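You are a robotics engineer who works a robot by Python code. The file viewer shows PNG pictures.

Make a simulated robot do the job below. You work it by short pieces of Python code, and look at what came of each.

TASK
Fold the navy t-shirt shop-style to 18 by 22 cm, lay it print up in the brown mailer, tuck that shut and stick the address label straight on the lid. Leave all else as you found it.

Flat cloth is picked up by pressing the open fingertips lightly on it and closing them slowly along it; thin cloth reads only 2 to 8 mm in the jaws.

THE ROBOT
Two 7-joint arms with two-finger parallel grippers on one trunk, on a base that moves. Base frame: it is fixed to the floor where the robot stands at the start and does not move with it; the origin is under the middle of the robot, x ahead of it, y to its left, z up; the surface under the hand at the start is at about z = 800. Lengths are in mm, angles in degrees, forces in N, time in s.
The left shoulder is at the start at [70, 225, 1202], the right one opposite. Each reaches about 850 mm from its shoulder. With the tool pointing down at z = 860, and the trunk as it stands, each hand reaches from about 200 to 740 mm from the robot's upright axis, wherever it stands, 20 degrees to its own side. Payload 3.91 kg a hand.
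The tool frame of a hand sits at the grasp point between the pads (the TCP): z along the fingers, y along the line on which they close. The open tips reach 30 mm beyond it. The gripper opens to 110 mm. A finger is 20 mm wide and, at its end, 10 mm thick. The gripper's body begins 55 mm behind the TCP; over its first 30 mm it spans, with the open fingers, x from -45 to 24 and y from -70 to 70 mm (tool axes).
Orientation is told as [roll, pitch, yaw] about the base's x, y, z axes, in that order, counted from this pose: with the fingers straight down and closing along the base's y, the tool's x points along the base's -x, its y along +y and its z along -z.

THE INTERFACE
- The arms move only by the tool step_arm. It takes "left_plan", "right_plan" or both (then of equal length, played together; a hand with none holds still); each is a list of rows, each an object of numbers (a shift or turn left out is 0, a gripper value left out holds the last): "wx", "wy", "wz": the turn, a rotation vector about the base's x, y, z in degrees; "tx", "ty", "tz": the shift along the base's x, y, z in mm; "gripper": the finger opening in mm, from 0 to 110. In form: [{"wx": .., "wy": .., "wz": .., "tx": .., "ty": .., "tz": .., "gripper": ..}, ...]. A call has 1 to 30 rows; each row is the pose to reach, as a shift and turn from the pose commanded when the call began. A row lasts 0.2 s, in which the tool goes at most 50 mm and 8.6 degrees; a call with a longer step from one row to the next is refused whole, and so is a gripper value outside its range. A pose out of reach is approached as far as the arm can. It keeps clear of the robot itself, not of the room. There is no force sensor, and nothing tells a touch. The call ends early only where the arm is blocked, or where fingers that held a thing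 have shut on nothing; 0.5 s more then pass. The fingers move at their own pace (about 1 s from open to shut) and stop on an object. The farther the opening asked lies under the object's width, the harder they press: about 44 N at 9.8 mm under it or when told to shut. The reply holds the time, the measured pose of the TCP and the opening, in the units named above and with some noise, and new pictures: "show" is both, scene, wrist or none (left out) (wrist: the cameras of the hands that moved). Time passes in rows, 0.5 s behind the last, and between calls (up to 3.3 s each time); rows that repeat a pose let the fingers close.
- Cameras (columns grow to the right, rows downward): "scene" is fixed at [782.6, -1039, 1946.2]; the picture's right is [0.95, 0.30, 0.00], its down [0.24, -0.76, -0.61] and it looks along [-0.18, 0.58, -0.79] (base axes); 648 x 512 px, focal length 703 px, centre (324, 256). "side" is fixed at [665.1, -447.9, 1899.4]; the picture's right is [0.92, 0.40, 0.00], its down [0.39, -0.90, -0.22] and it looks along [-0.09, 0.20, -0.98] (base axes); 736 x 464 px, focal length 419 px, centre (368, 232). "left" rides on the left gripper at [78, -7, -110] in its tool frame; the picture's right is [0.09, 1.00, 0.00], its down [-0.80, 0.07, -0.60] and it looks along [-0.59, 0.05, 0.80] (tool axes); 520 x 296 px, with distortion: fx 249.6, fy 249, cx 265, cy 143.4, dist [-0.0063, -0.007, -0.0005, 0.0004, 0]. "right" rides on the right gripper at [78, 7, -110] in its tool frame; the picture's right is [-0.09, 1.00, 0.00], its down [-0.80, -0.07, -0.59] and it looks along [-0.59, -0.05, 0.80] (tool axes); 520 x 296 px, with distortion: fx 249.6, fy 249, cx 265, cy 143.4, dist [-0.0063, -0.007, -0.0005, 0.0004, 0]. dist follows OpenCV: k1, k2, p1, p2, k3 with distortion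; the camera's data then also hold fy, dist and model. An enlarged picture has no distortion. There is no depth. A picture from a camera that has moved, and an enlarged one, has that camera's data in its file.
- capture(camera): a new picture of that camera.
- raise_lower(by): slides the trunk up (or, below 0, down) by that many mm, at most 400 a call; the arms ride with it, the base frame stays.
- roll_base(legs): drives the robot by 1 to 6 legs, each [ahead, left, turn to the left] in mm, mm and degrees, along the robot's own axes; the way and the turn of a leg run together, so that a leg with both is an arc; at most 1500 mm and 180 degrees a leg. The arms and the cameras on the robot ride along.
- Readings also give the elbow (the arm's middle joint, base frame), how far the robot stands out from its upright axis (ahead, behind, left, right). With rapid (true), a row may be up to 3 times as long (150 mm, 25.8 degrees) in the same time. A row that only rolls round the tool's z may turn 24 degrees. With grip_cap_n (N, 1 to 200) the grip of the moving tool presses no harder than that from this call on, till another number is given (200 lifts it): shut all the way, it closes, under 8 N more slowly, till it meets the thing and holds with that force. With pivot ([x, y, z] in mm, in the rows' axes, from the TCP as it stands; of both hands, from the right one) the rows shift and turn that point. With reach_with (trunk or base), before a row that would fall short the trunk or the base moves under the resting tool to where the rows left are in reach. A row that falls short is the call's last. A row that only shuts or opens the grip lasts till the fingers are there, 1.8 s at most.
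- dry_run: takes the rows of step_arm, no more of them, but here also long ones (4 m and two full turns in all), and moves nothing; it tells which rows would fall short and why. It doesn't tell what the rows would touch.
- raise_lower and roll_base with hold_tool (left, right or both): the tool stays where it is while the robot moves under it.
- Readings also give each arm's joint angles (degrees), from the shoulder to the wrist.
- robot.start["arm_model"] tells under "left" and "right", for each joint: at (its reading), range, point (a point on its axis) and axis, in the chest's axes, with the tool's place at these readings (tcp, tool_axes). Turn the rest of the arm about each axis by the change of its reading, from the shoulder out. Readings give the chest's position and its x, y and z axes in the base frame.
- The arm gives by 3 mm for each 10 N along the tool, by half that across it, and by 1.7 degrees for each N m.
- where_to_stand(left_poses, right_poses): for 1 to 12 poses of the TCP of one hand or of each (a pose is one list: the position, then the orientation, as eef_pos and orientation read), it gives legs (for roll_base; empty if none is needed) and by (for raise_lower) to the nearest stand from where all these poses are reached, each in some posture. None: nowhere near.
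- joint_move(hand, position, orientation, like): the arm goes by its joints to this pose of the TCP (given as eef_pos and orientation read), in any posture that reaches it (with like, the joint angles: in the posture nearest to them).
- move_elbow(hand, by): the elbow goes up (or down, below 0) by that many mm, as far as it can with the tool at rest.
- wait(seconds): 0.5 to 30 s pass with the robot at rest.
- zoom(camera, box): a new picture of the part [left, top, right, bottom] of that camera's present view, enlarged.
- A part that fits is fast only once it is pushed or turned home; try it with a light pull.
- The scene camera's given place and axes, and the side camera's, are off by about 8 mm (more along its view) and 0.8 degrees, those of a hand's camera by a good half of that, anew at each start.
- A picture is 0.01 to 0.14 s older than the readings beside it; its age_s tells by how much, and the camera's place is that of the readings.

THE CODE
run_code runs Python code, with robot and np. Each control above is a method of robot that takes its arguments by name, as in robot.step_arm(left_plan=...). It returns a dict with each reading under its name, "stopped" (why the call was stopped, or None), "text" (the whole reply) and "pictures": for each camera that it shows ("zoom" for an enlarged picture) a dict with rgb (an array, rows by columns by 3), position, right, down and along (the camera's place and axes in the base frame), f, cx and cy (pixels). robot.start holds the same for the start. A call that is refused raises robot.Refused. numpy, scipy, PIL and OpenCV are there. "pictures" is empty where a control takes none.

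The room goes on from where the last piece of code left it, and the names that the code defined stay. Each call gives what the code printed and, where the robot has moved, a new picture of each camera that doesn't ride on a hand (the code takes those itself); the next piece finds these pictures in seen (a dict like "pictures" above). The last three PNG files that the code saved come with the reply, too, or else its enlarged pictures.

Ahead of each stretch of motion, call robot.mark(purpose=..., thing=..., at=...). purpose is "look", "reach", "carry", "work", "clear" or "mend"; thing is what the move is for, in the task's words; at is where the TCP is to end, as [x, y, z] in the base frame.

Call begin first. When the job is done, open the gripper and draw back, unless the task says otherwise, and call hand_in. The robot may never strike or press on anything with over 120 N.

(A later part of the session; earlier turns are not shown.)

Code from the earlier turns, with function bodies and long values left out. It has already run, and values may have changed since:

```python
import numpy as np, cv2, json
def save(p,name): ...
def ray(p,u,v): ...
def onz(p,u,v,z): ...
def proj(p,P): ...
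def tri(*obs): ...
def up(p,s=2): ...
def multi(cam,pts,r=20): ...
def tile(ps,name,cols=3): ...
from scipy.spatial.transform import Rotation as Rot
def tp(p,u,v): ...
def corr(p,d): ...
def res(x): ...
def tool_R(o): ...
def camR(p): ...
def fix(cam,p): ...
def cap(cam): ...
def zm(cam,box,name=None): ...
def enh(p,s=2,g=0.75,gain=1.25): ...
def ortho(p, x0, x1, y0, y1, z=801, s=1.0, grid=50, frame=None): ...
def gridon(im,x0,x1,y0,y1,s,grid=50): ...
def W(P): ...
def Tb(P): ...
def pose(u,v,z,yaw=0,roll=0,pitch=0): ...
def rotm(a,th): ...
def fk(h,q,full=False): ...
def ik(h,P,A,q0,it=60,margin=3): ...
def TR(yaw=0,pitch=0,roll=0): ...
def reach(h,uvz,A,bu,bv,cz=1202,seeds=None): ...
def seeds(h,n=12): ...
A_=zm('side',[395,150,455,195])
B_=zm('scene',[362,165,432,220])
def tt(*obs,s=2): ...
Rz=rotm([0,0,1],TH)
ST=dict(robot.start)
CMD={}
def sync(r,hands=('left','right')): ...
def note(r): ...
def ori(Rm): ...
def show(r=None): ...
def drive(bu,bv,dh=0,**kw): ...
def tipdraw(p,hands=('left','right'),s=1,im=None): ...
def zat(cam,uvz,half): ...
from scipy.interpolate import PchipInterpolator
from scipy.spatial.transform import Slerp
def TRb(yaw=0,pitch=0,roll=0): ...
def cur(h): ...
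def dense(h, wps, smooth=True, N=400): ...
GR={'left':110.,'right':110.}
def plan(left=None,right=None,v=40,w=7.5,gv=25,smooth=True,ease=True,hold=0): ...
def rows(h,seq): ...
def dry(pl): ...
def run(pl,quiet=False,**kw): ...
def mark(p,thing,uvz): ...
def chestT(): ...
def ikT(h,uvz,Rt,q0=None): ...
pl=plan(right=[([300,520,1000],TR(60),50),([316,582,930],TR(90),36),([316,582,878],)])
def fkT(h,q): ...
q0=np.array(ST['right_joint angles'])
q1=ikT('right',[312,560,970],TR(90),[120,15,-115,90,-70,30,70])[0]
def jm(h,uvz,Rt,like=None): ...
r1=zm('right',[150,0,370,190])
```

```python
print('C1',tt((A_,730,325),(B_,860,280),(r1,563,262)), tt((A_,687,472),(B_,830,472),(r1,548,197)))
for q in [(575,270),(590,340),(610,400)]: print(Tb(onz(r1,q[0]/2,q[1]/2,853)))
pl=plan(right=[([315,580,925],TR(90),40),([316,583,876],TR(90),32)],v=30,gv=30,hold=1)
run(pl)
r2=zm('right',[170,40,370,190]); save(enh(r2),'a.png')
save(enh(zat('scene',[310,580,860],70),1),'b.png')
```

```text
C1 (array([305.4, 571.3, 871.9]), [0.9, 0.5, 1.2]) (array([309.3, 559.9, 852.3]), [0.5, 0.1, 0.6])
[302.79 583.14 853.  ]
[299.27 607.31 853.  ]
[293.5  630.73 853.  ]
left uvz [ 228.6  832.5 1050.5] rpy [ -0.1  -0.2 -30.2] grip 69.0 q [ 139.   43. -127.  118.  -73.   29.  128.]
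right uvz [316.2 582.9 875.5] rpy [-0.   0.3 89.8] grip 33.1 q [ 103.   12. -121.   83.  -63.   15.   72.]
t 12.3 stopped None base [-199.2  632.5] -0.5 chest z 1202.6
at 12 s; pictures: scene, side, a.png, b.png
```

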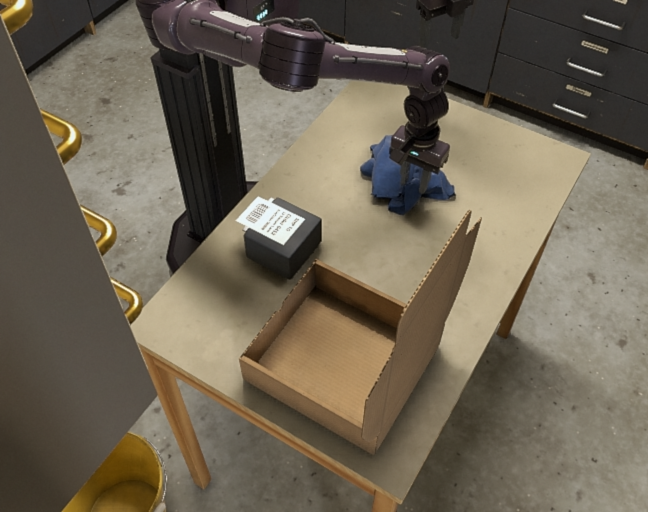

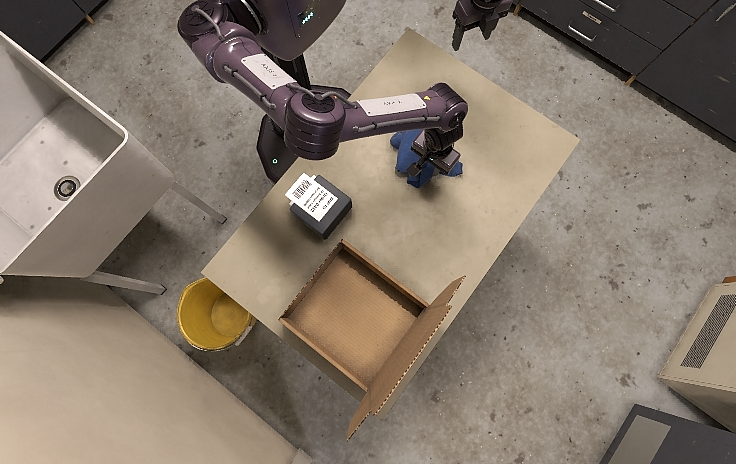

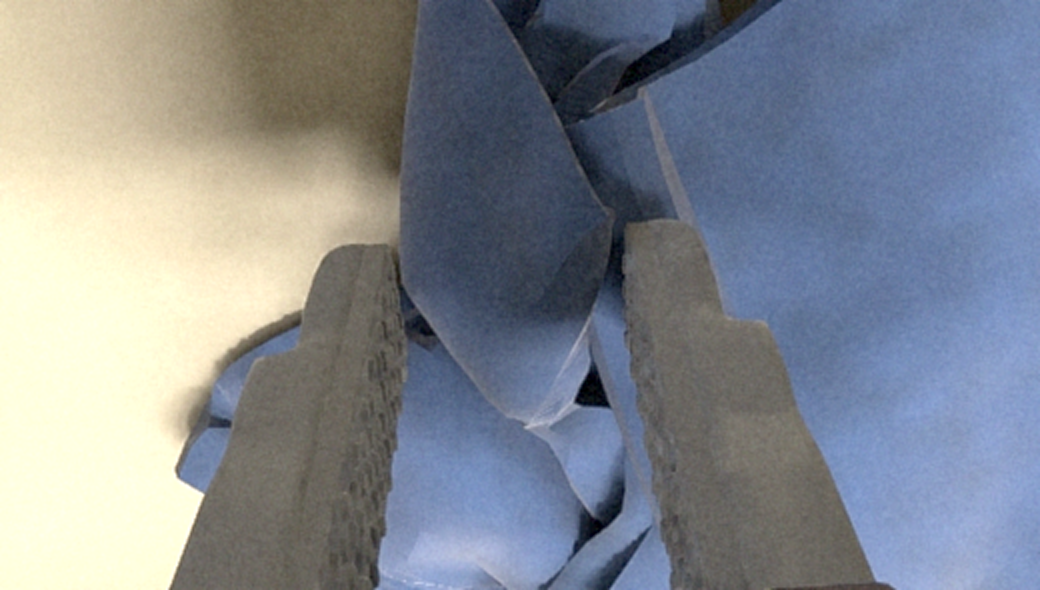

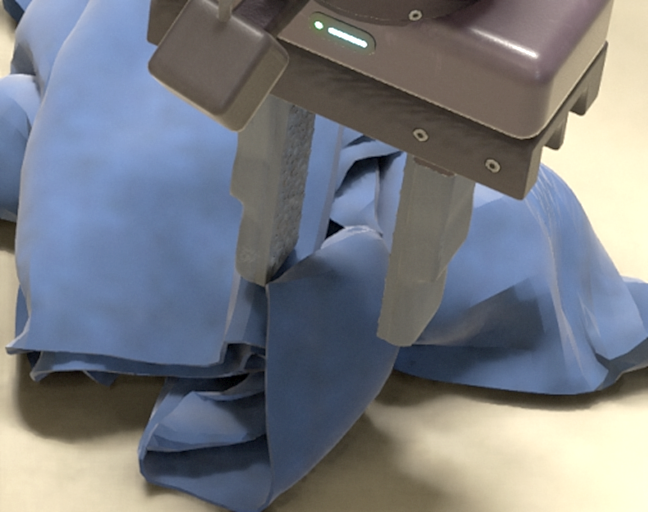

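```python
s2=zat('scene',[310,580,860],70)
print(tt((r2,610,212),(s2,268*2,284*2)), tt((r2,530,427),(s2,355*2,229*2)), tt((r2,402,290),(s2,395*2,352*2)))
```

```text
(array([301. , 565.9, 856.9]), [0.5, 0.5]) (array([313.6, 593.7, 862.9]), [2.1, 2.1]) (array([333.6, 588.1, 829.4]), [2.5, 2.5])
at 12 s; pictures: 057_zoom.png
```

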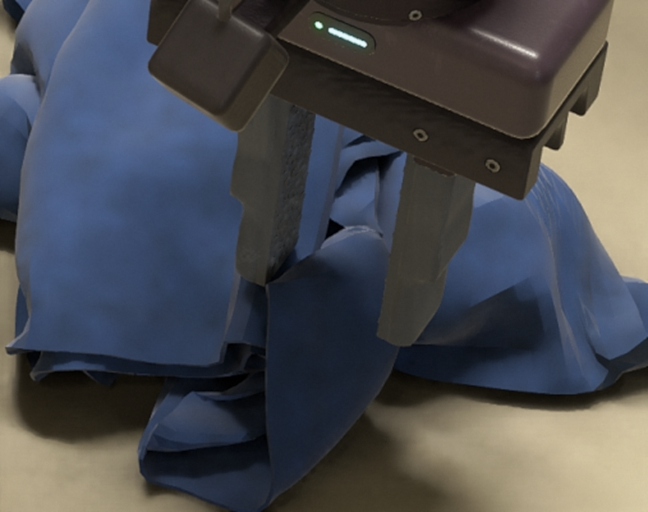

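```python
run(plan(right=[([318,580,870],None,24),([319,580,870],None,0)],gv=8,ease=False,hold=2))
mark('work','navy t-shirt: pull the hem out of the heap',[370,520,960])
run(plan(right=[([330,565,910],),([370,520,960],)],v=30))
r2=cap('right'); save(enh(r2),'a.png')
save(enh(zat('scene',[310,580,860],170),2),'b.png')
```

```text
left uvz [ 228.8  832.6 1050.5] rpy [ -0.1  -0.2 -30.2] grip 69.0 q [ 139.   43. -127.  118.  -73.   29.  128.]
right uvz [318.7 580.2 869.7] rpy [ 0.   0.2 89.8] grip 2.3 q [ 102.   12. -121.   82.  -63.   15.   71.]
t 19.8 stopped None base [-199.2  632.5] -0.5 chest z 1202.6
left uvz [ 228.9  832.3 1050.6] rpy [ -0.1  -0.2 -30.2] grip 69.0 q [ 139.   43. -127.  118.  -73.   29.  128.]
right uvz [370.8 519.7 959.6] rpy [ 0.   0.2 89.8] grip 2.3 q [ 112.   16. -123.   76.  -69.   26.   59.]
t 21.5 stopped None base [-199.2  632.5] -0.5 chest z 1202.1
at 22 s; pictures: scene, side, a.png, b.png
```

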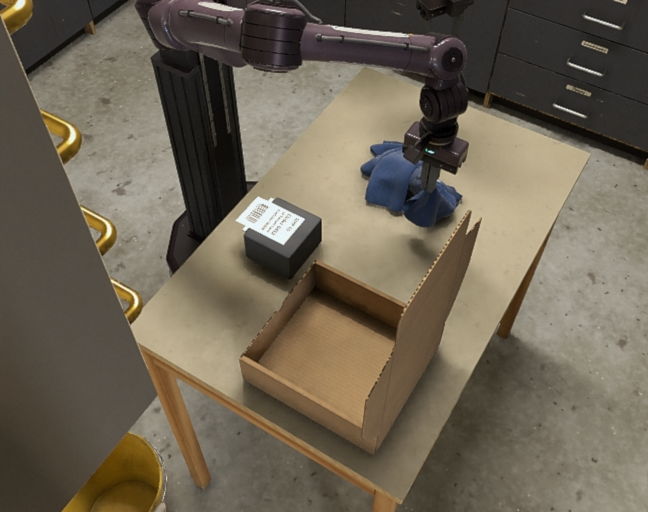

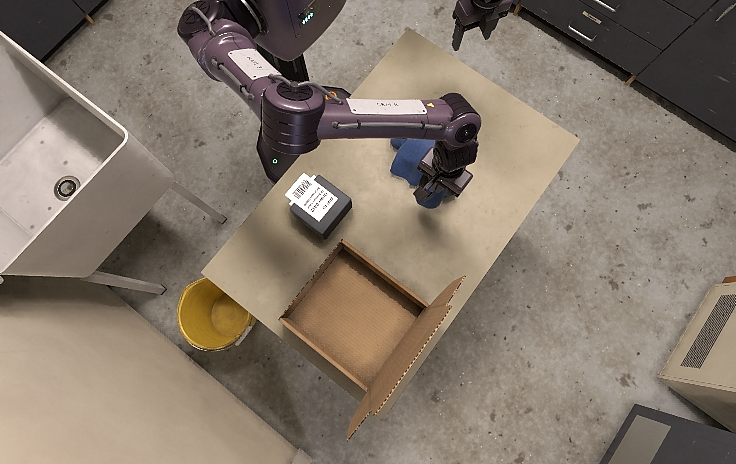

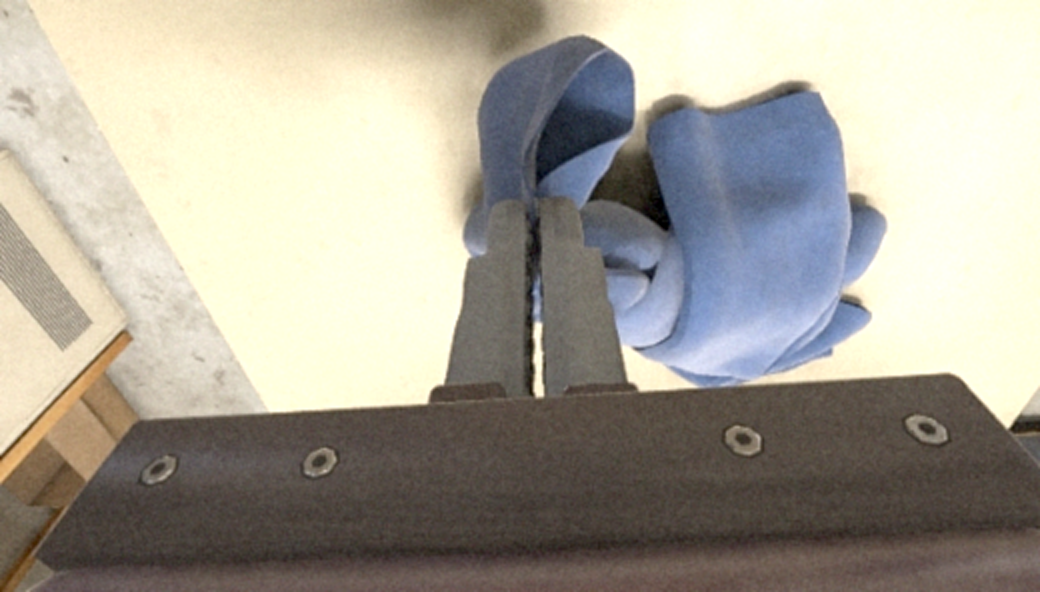

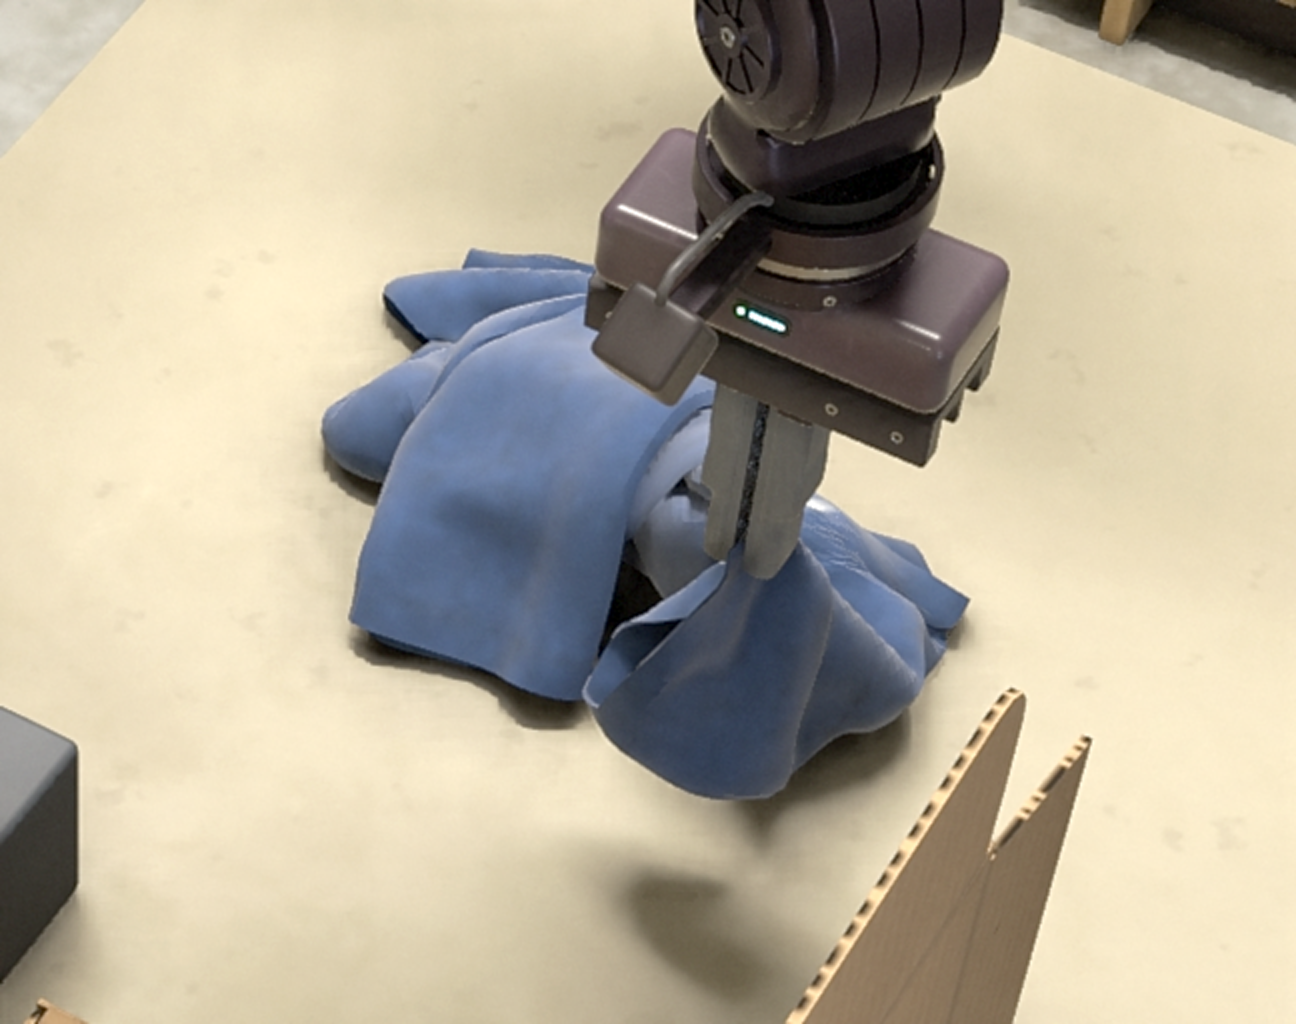

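```python
save(enh(zm('right',[210,0,450,200])),'a.png')
l=cap('left'); save(enh(l),'b.png')
for z in (1300,1400,1450):
  for rt in (TR(90),TRb(0)*0+rotm([0,1,0],-40)@TR(90),rotm([1,0,0],45)@TR(90),rotm([0,1,0],-70)@TR(90)):
    q,e=ikT('right',[300,600,z],rt); print(z,rt[:,2].round(1),q.round(0),round(e))
```

```text
1300 [ 0.  0. -1.] [ 158.   -9. -144.   66.  -71.   84.   55.] 11
1300 [ 0.6  0.  -0.8] [ 150.   18. -103.   96.  -81.   18.   77.] 0
1300 [ 0.   0.7 -0.7] [127.  36. -91.  83. -67.  53.  74.] 0
1300 [ 0.9  0.  -0.3] [ 151.   21. -103.  118.  -79.  -15.   96.] 0
1400 [ 0.  0. -1.] [ 167.   -3. -144.   67.  -46.   88.   79.] 53
1400 [ 0.6  0.  -0.8] [ 162.    9. -112.   77.  -81.   34.   64.] 0
1400 [ 0.   0.7 -0.7] [ 141.   22. -102.   59.  -80.   70.   60.] 0
1400 [ 0.9  0.  -0.3] [ 157.   21. -100.  104.  -79.   -5.   82.] 0
1450 [ 0.  0. -1.] [ 153.    1. -144.   44.   34.  112.  153.] 27
1450 [ 0.6  0.  -0.8] [ 167.    1. -122.   64.  -81.   46.   56.] 0
1450 [ 0.   0.7 -0.7] [ 151.   10. -124.   47.  -74.   92.   59.] 0
1450 [ 0.9  0.  -0.3] [ 160.   19. -101.   94.  -79.   -0.   75.] 0
at 23 s; pictures: a.png, b.png
```

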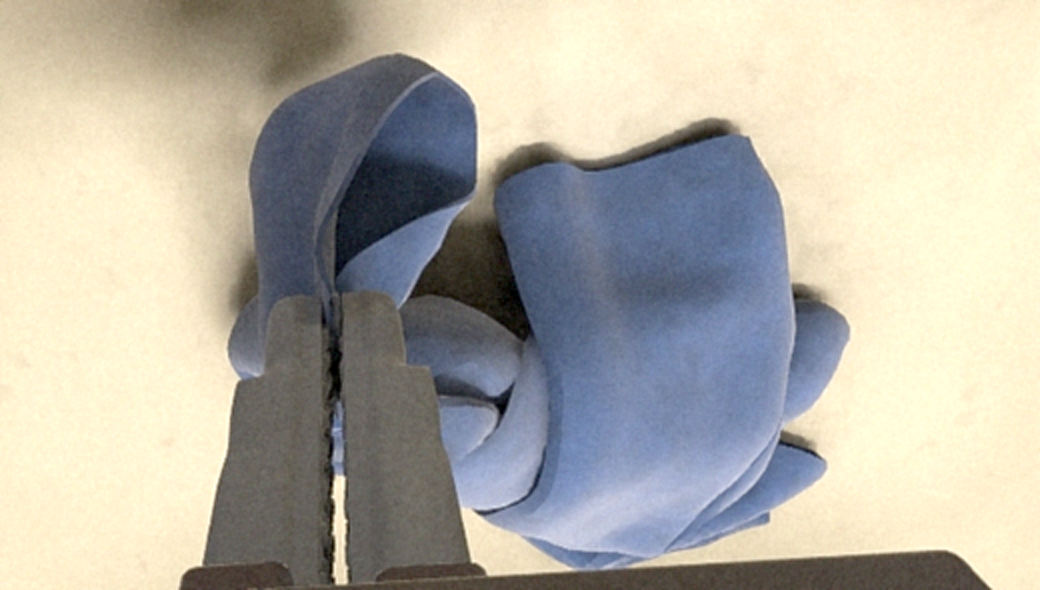

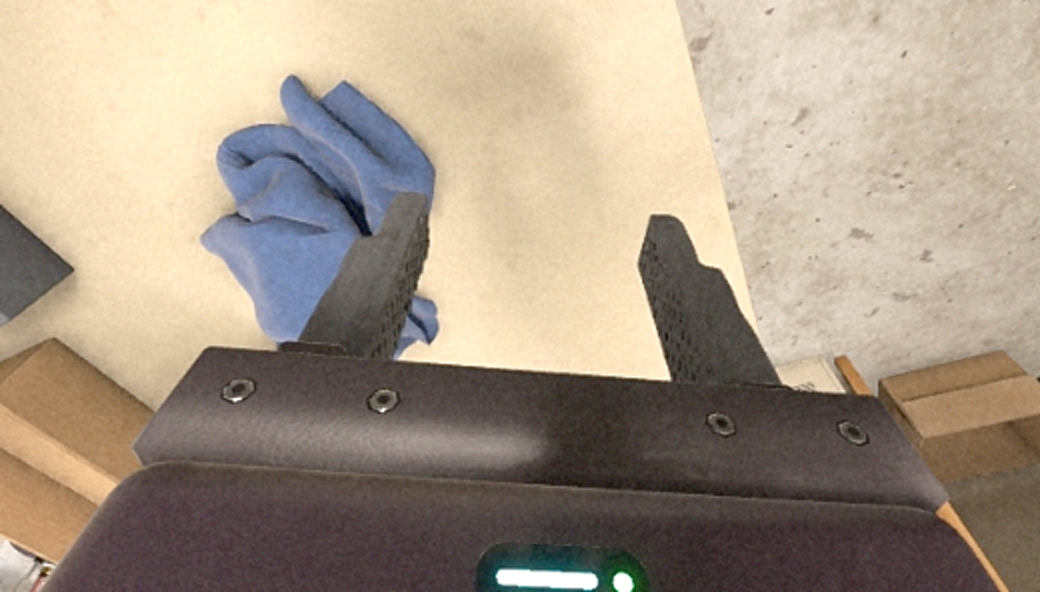

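```python
RH=rotm([0,1,0],-55)@TR(90)
pl=plan(right=[([350,560,1150],rotm([0,1,0],-20)@TR(90)),([330,600,1420],RH)],v=36)
dry(pl)
mark('work','navy t-shirt: lift it to hang free',[330,600,1420])
run(pl)
save(enh(zat('scene',[330,600,1050],300),2),'a.png')
save(enh(zat('side',[330,600,1000],220),2),'b.png')
save(enh(cap('left')),'c.png')
```

```text
15 rows; every row is in reach
left uvz [ 228.8  832.5 1050.5] rpy [ -0.1  -0.2 -30.2] grip 69.0 q [ 139.   43. -127.  118.  -73.   29.  128.]
right uvz [ 330.3  600.8 1420.5] rpy [-54.8   0.   89.8] grip 2.3 q [ 162.   12. -111.   83.  -75.   18.   70.]
t 26.0 stopped None base [-199.2  632.5] -0.5 chest z 1202.1
at 28 s; pictures: scene, side, a.png, b.png, c.png
```

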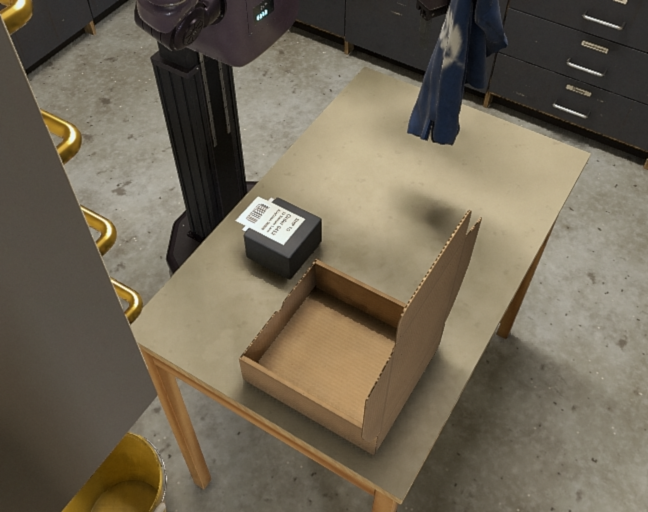

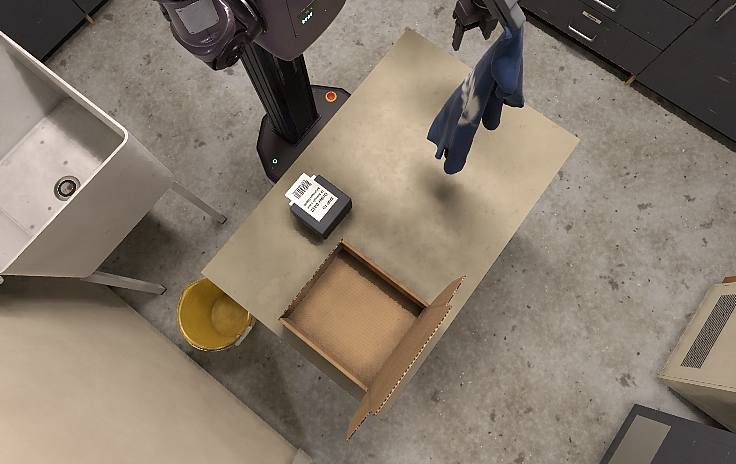

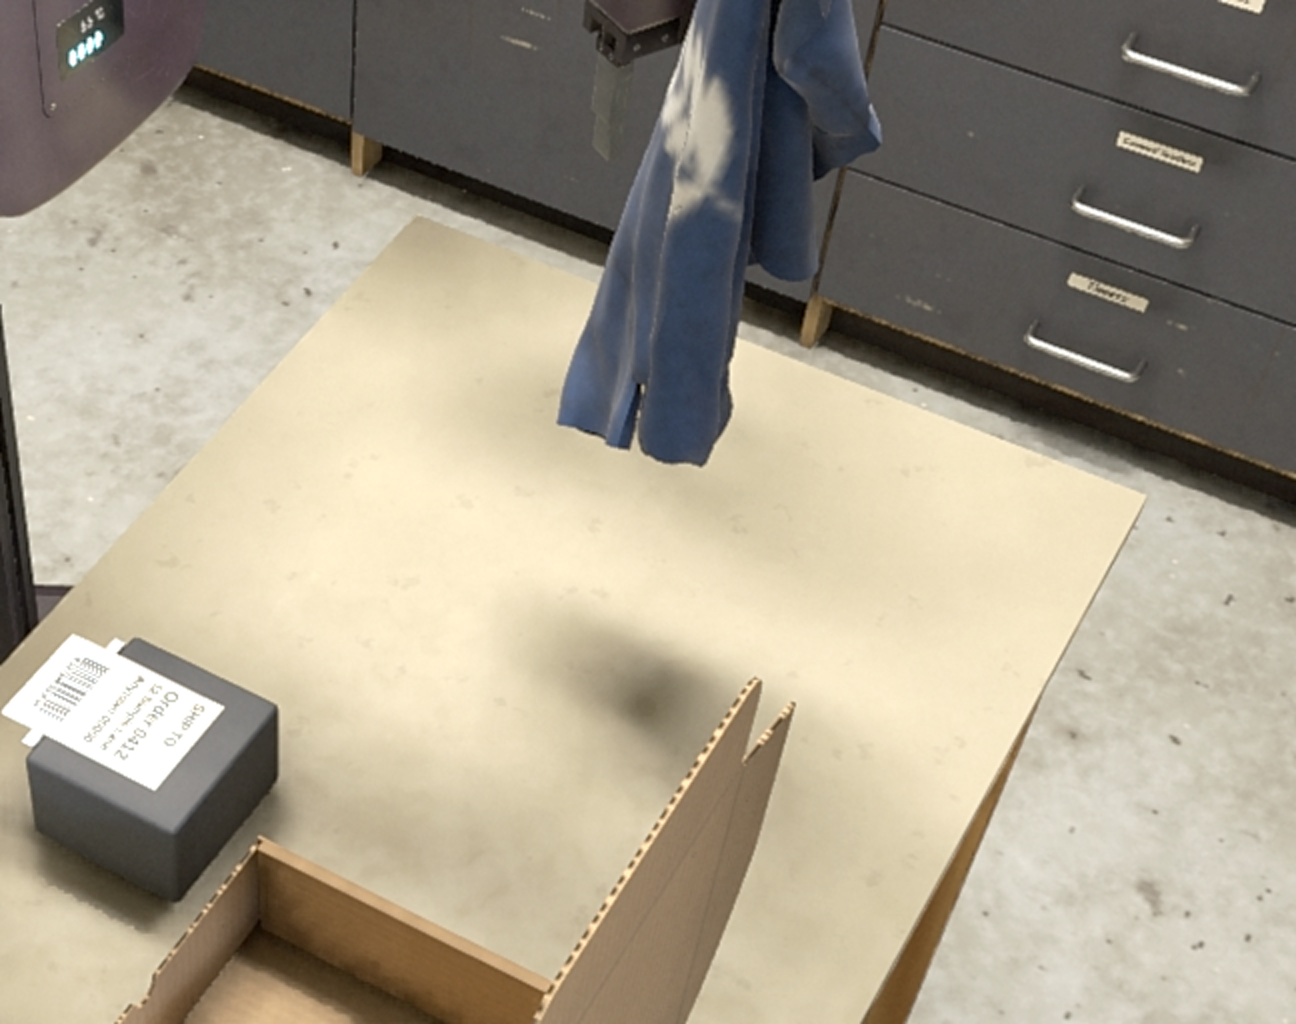

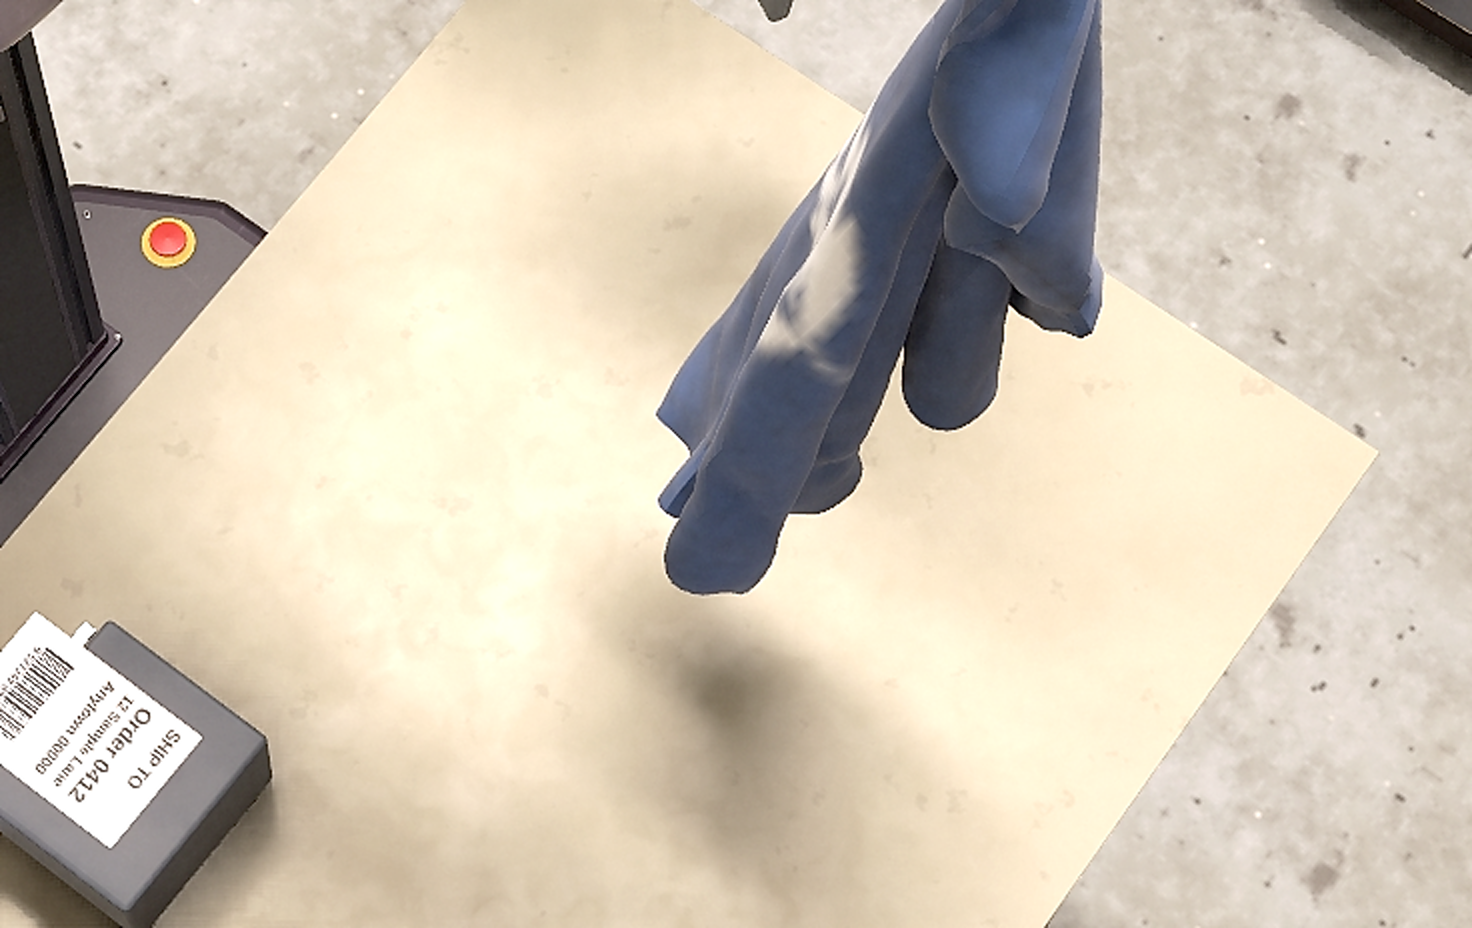

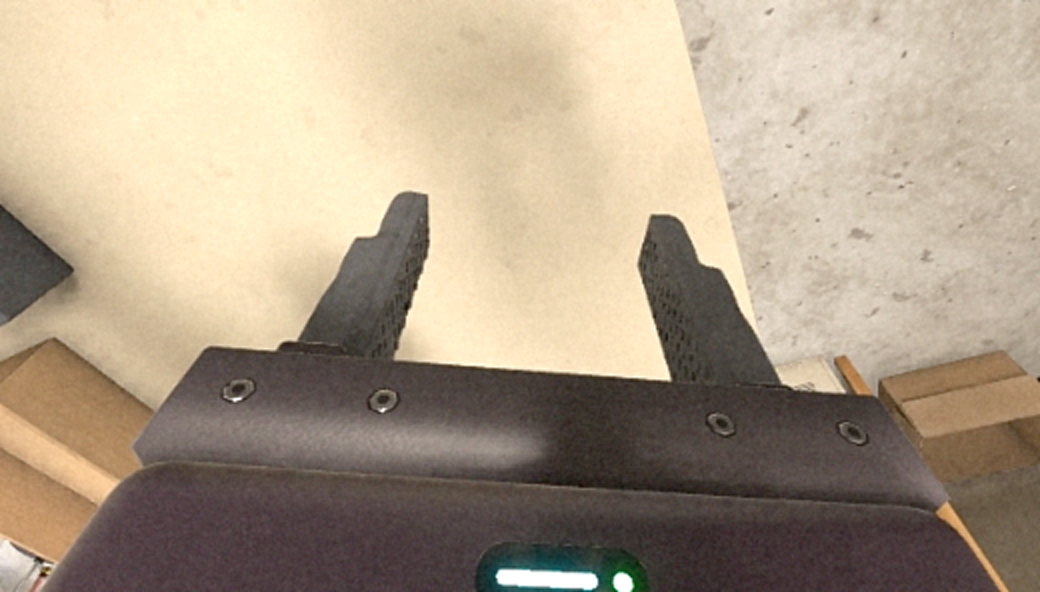

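```python
a=zm('side',[405,0,555,180]); save(enh(a,2),'a.png')
b=zm('scene',[395,0,525,150]); save(enh(b,2),'b.png')
c=cap('right'); save(enh(c),'c.png')
```

```text
at 29 s; pictures: a.png, b.png, c.png
```

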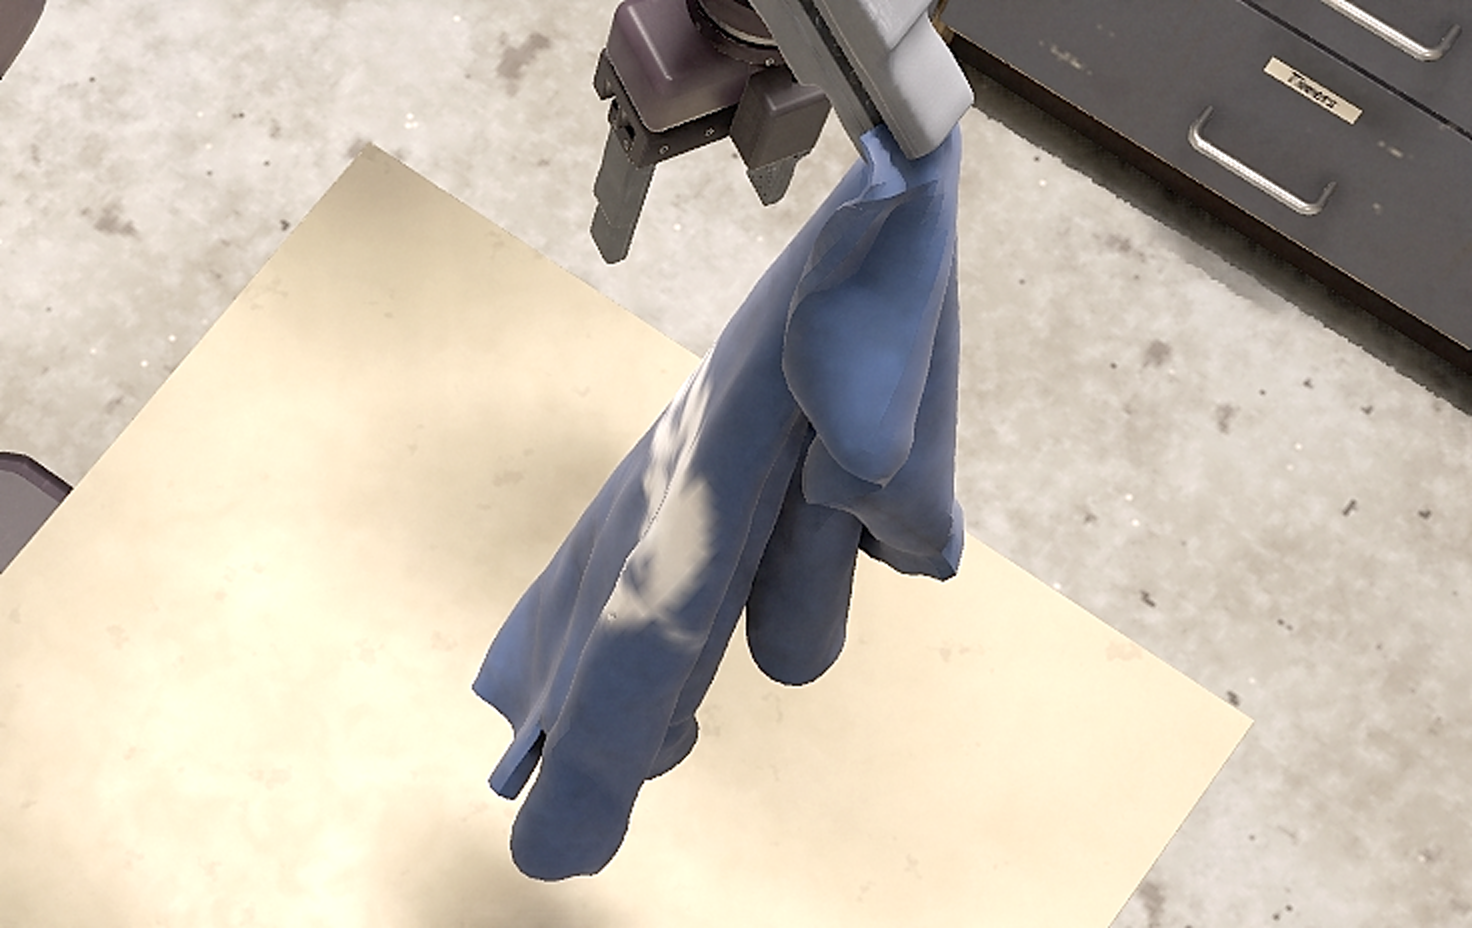

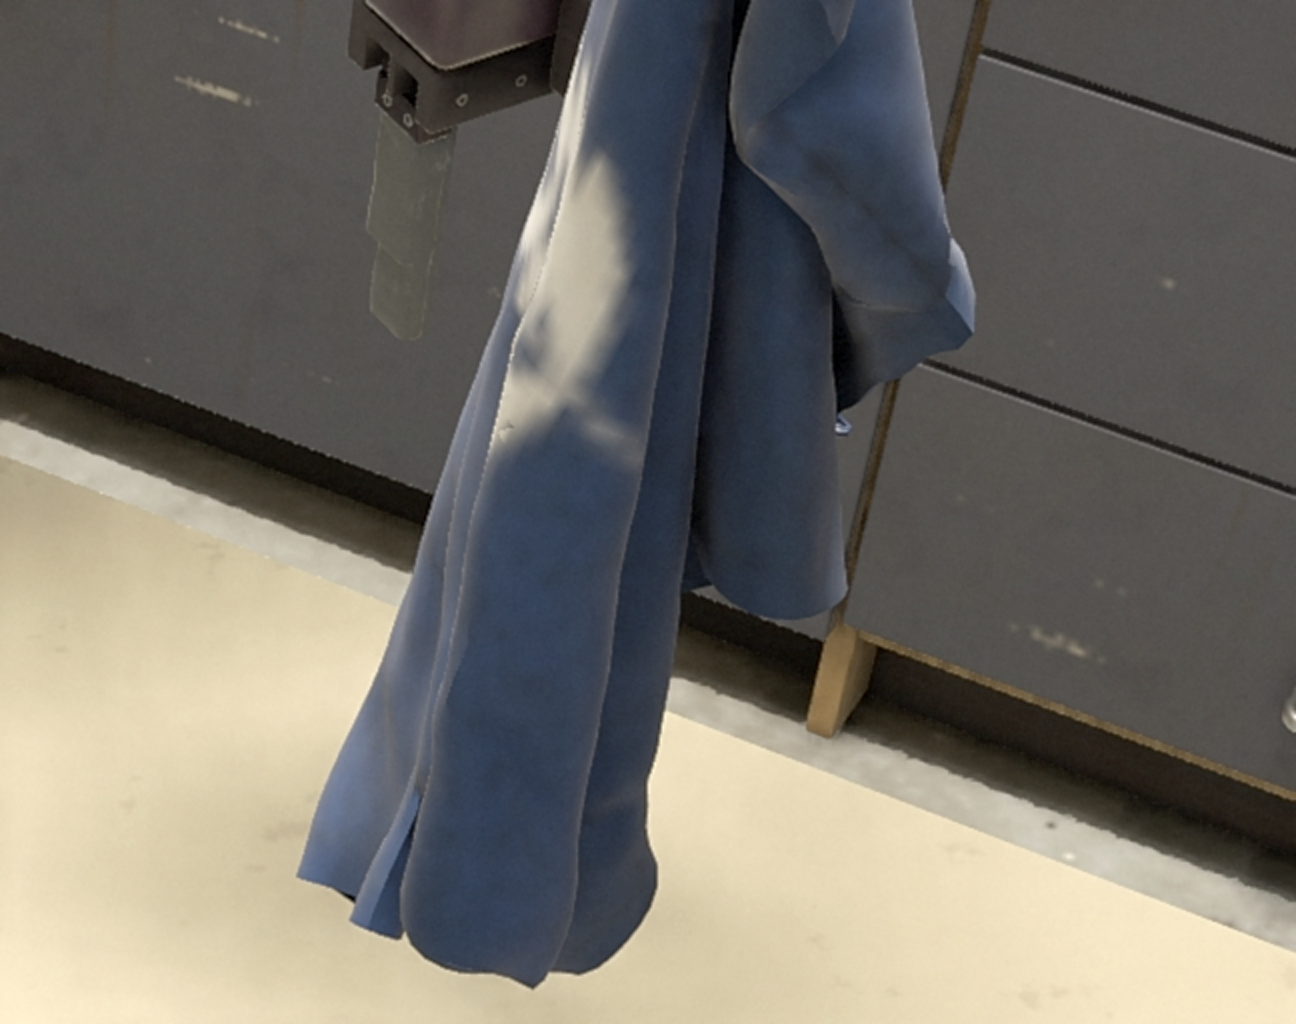

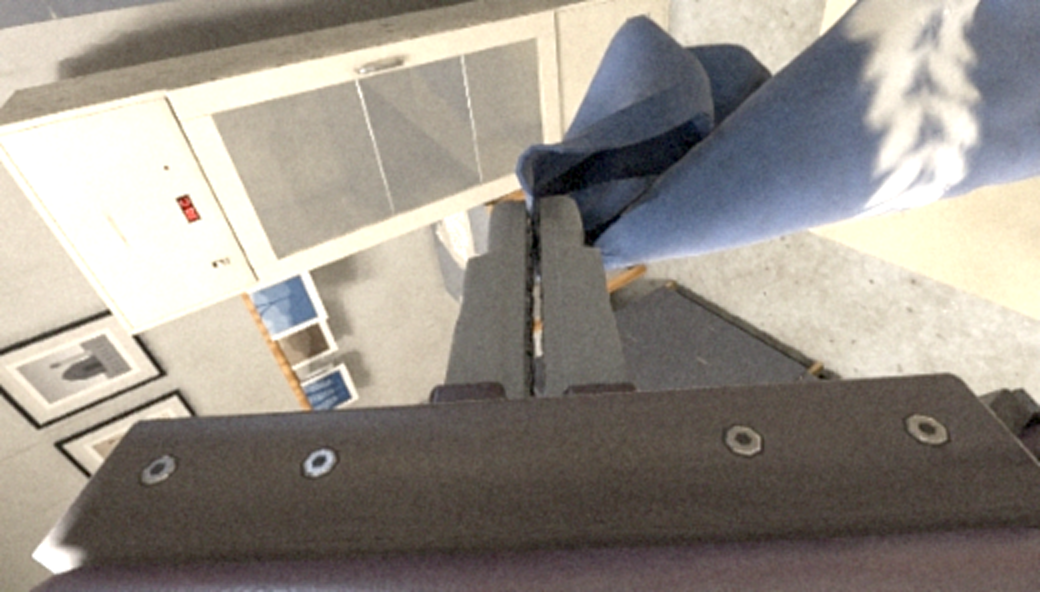

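```python
print('hemL',tt((a,472,686),(b,298,878)))
print('pleat',tt((a,489,781),(b,351,921)),tt((a,513,799),(b,400,939)))
print('low',tt((a,595,875),(b,533,988)))
print('back lobe',tt((a,697,735),(b,657,880)))
print('collar',tt((a,946,580),(b,965,347)),tt((a,957,502),(b,950,238)),tt((a,805,500),(b,745,160)))
print('sleeve2',tt((a,800,685),(b,800,617)))
print('print',tt((a,612,615),(b,505,430)))
save(enh(zm('scene',[460,20,515,100]),2),'a.png')
save(enh(zm('scene',[400,95,475,150]),2),'b.png')
save(enh(zm('right',[230,0,400,150]),2),'c.png')
```

```text
hemL (array([277.4, 603.3, 976. ]), [0.2, 0.2])
pleat (array([ 316.6,  550.8, 1020. ]), [0.0, 0.0]) (array([ 330.7,  550.6, 1020.4]), [1.0, 1.0])
low (array([ 378.4,  534.8, 1038.7]), [0.9, 0.9])
back lobe (array([374.7, 634.4, 997.8]), [0.1, 0.1])
collar (array([ 425.4,  629.8, 1202.9]), [0.2, 0.2]) (array([ 412.1,  644.5, 1220.9]), [0.5, 0.5]) (array([ 374.6,  585.7, 1264. ]), [0.1, 0.1])
sleeve2 (array([ 403.8,  612.8, 1120.7]), [0.7, 0.7])
print (array([ 337.9,  553.7, 1192.4]), [0.2, 0.2])
at 29 s; pictures: a.png, b.png, c.png
```

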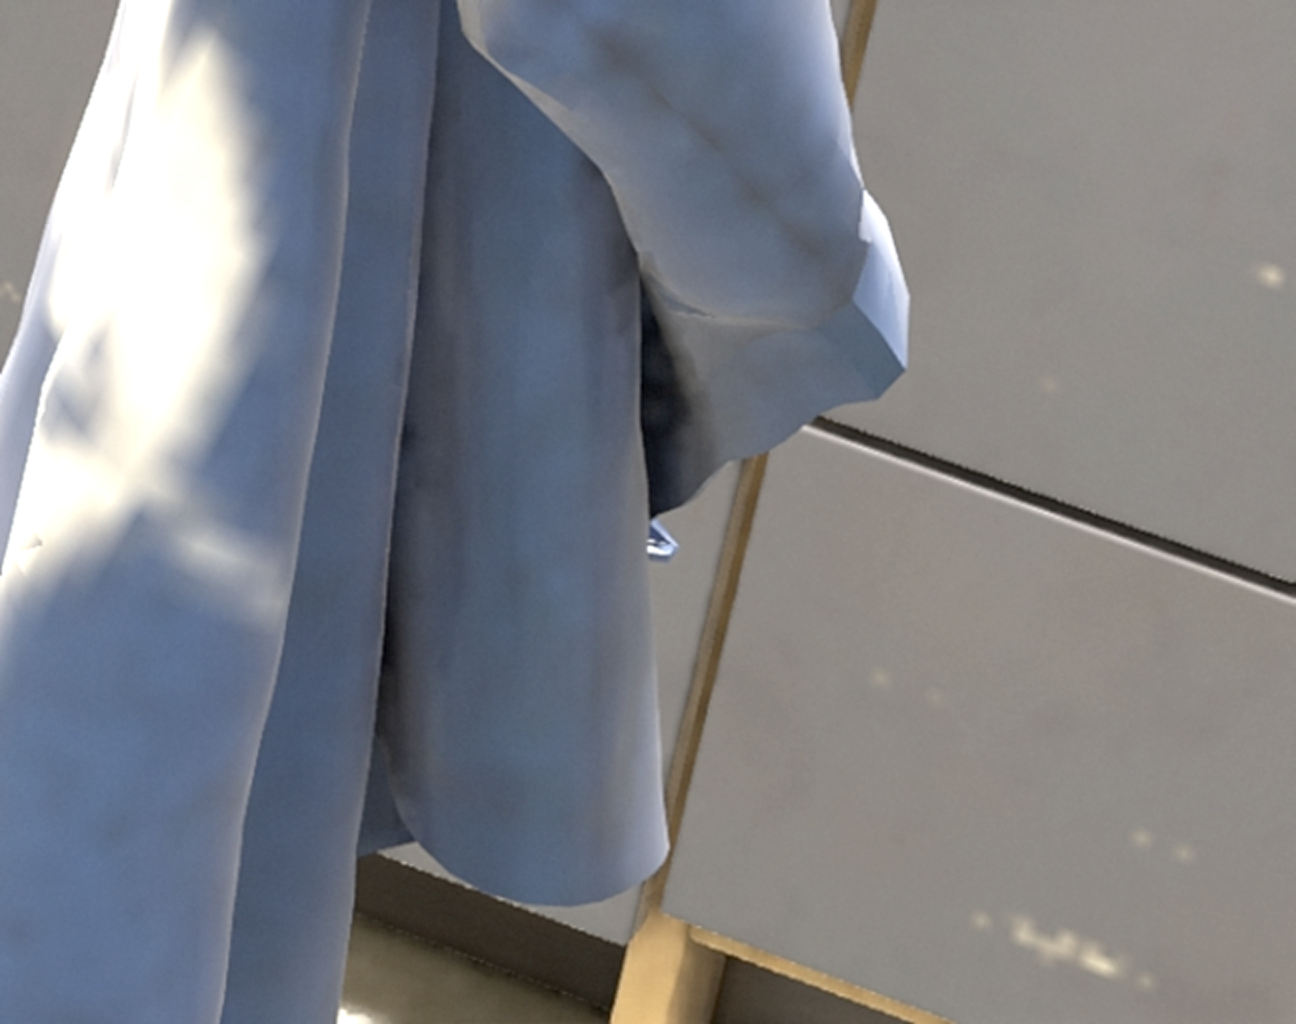

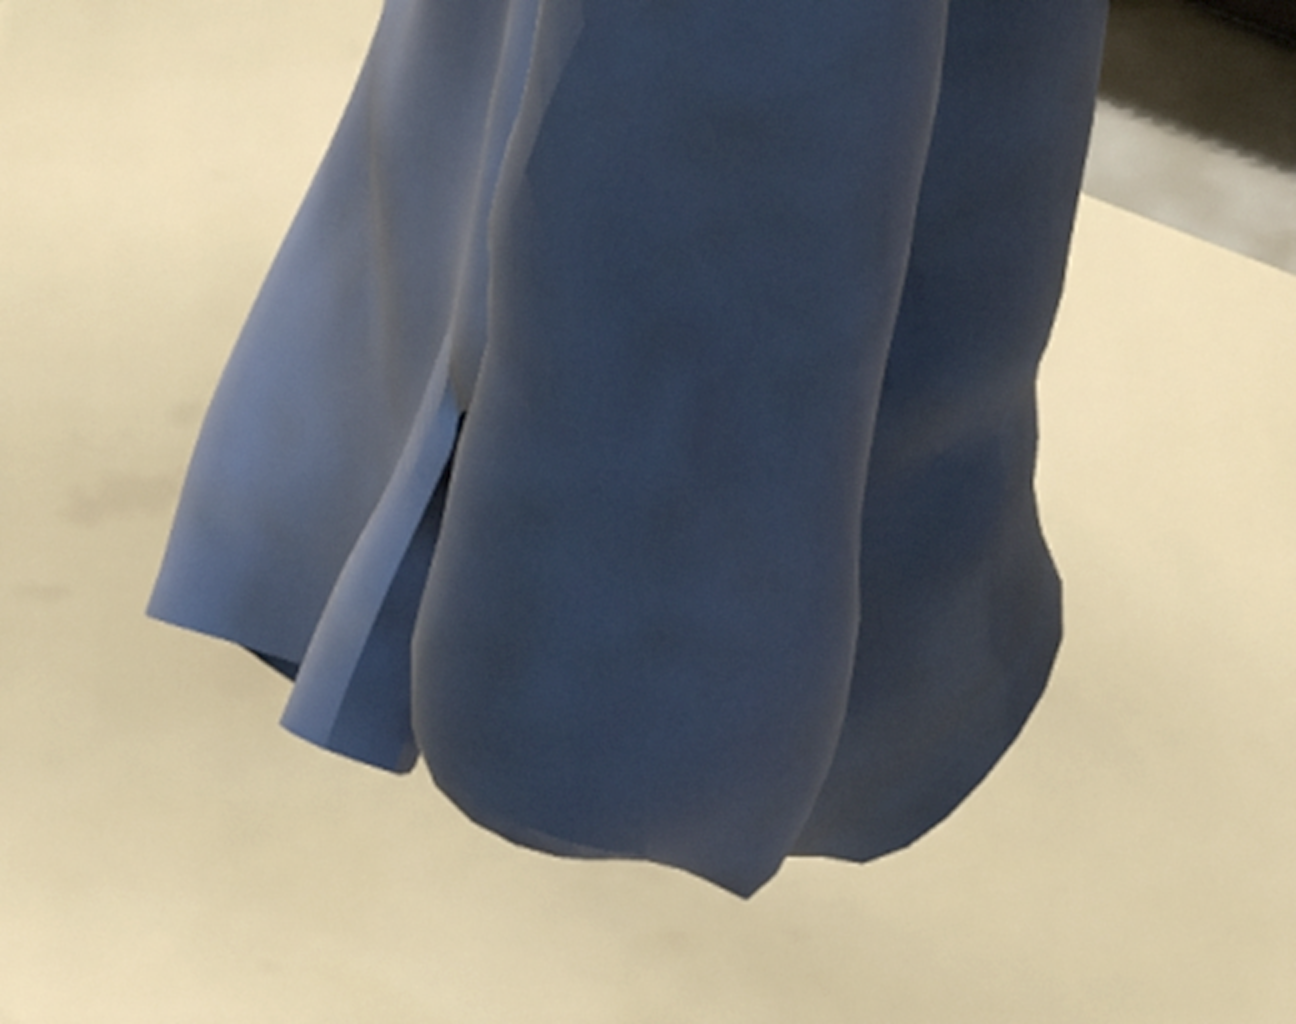

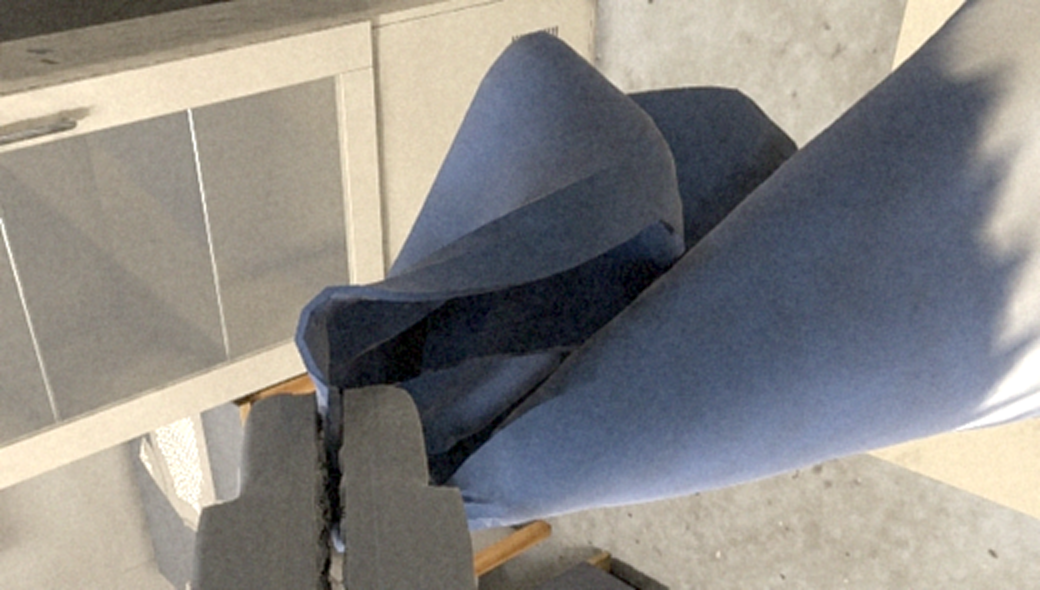

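```python
def YP(yaw,pitch,roll=0): # heading of tool, tilt forward from straight down, roll about the tool z
    return rotm([0,0,1],yaw)@rotm([0,1,0],-pitch)@TR(0)@rotm([0,0,1],roll)
for yaw in(-20,-35,-50):
  for pt in(80,90,100):
    Rt=YP(yaw,pt); P=np.array([277,603,985])-120*Rt[:,2]
    q,e=ikT('left',P,Rt); q2,e2=ikT('left',P+100*Rt[:,2],Rt,q); print(yaw,pt,q.round(0),round(e),round(e2),fkT('left',q)[2][3].round(0))
Rt=YP(-35,90); P=np.array([277,603,985])-120*Rt[:,2]
pl=plan(left=[(P,Rt,50)]); dry(pl)
```

```text
-20 80 [  65.   28.  -96.  140.  -80. -108.  165.] 0 27 [ 121.  983. 1083.]
-20 90 [ 107.   -2. -144.  136.  -14. -112.  158.] 4 0 [ 163.  842. 1273.]
-20 100 [ 104.   -2. -144.  131.  -24. -112.  167.] 36 7 [ 166.  837. 1256.]
-35 80 [  79.   43. -144.  141.   77.  -36.   32.] 8 0 [  95. 1057. 1143.]
-35 90 [  50.   53. -121.  136.   67.  -16.   26.] 0 0 [  16. 1092. 1069.]
-35 100 [  48.   46. -124.  125.   77.   -4.   29.] 0 0 [  29. 1067. 1047.]
-50 80 [  85.   72. -131.  140.   29.  -13.   57.] 0 0 [ -23. 1144. 1179.]
-50 90 [  77.   64. -137.  132.   49.   -2.   50.] 0 0 [   9. 1127. 1155.]
-50 100 [  68.   55. -137.  122.   65.    6.   50.] 0 0 [  39. 1099. 1118.]
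14 rows; left hand would fall short: row 7, 8, 9, 10, 11, 12, 13, 14 (row 7: joint 4 at its end (1 is at the shoulder); short by 12.0 mm and 6.0 degrees; another posture of the arm reaches the last pose; with reach_with the robot looks for a place from which the rows are in reach)
at 29 s; pictures: scene, side
```

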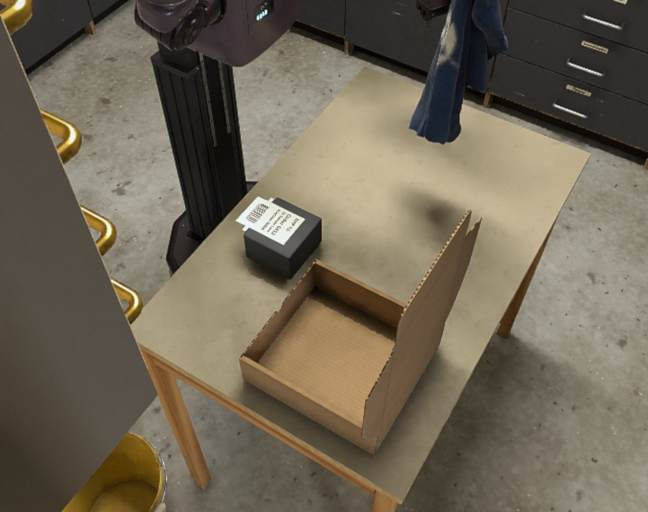

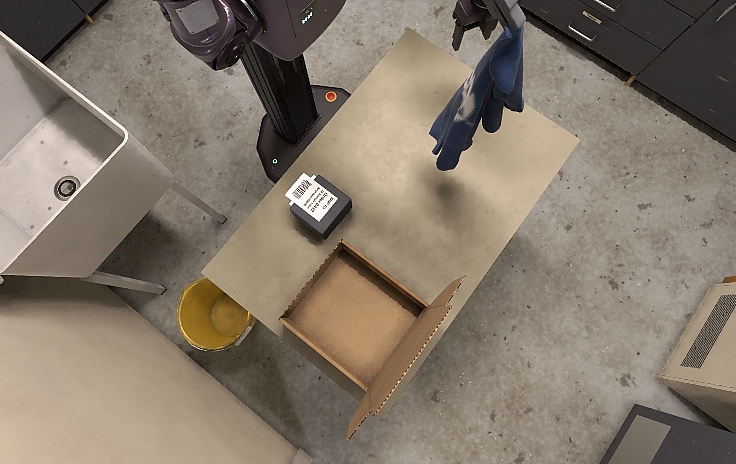

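```python
for yaw,pt in((-55,85),(-65,90),(-75,90)):
    Rt=YP(yaw,pt); P=np.array([277,603,985])-120*Rt[:,2]
    pl=plan(left=[([270,790,1010],YP(yaw*0.9,50),60),(P,Rt,50),(P+100*Rt[:,2],)]); print(yaw,pt); dry(pl)
```

```text
-55 85
16 rows; every row is in reach
-65 90
17 rows; every row is in reach
-75 90
18 rows; every row is in reach
at 29 s; pictures: scene, side
```

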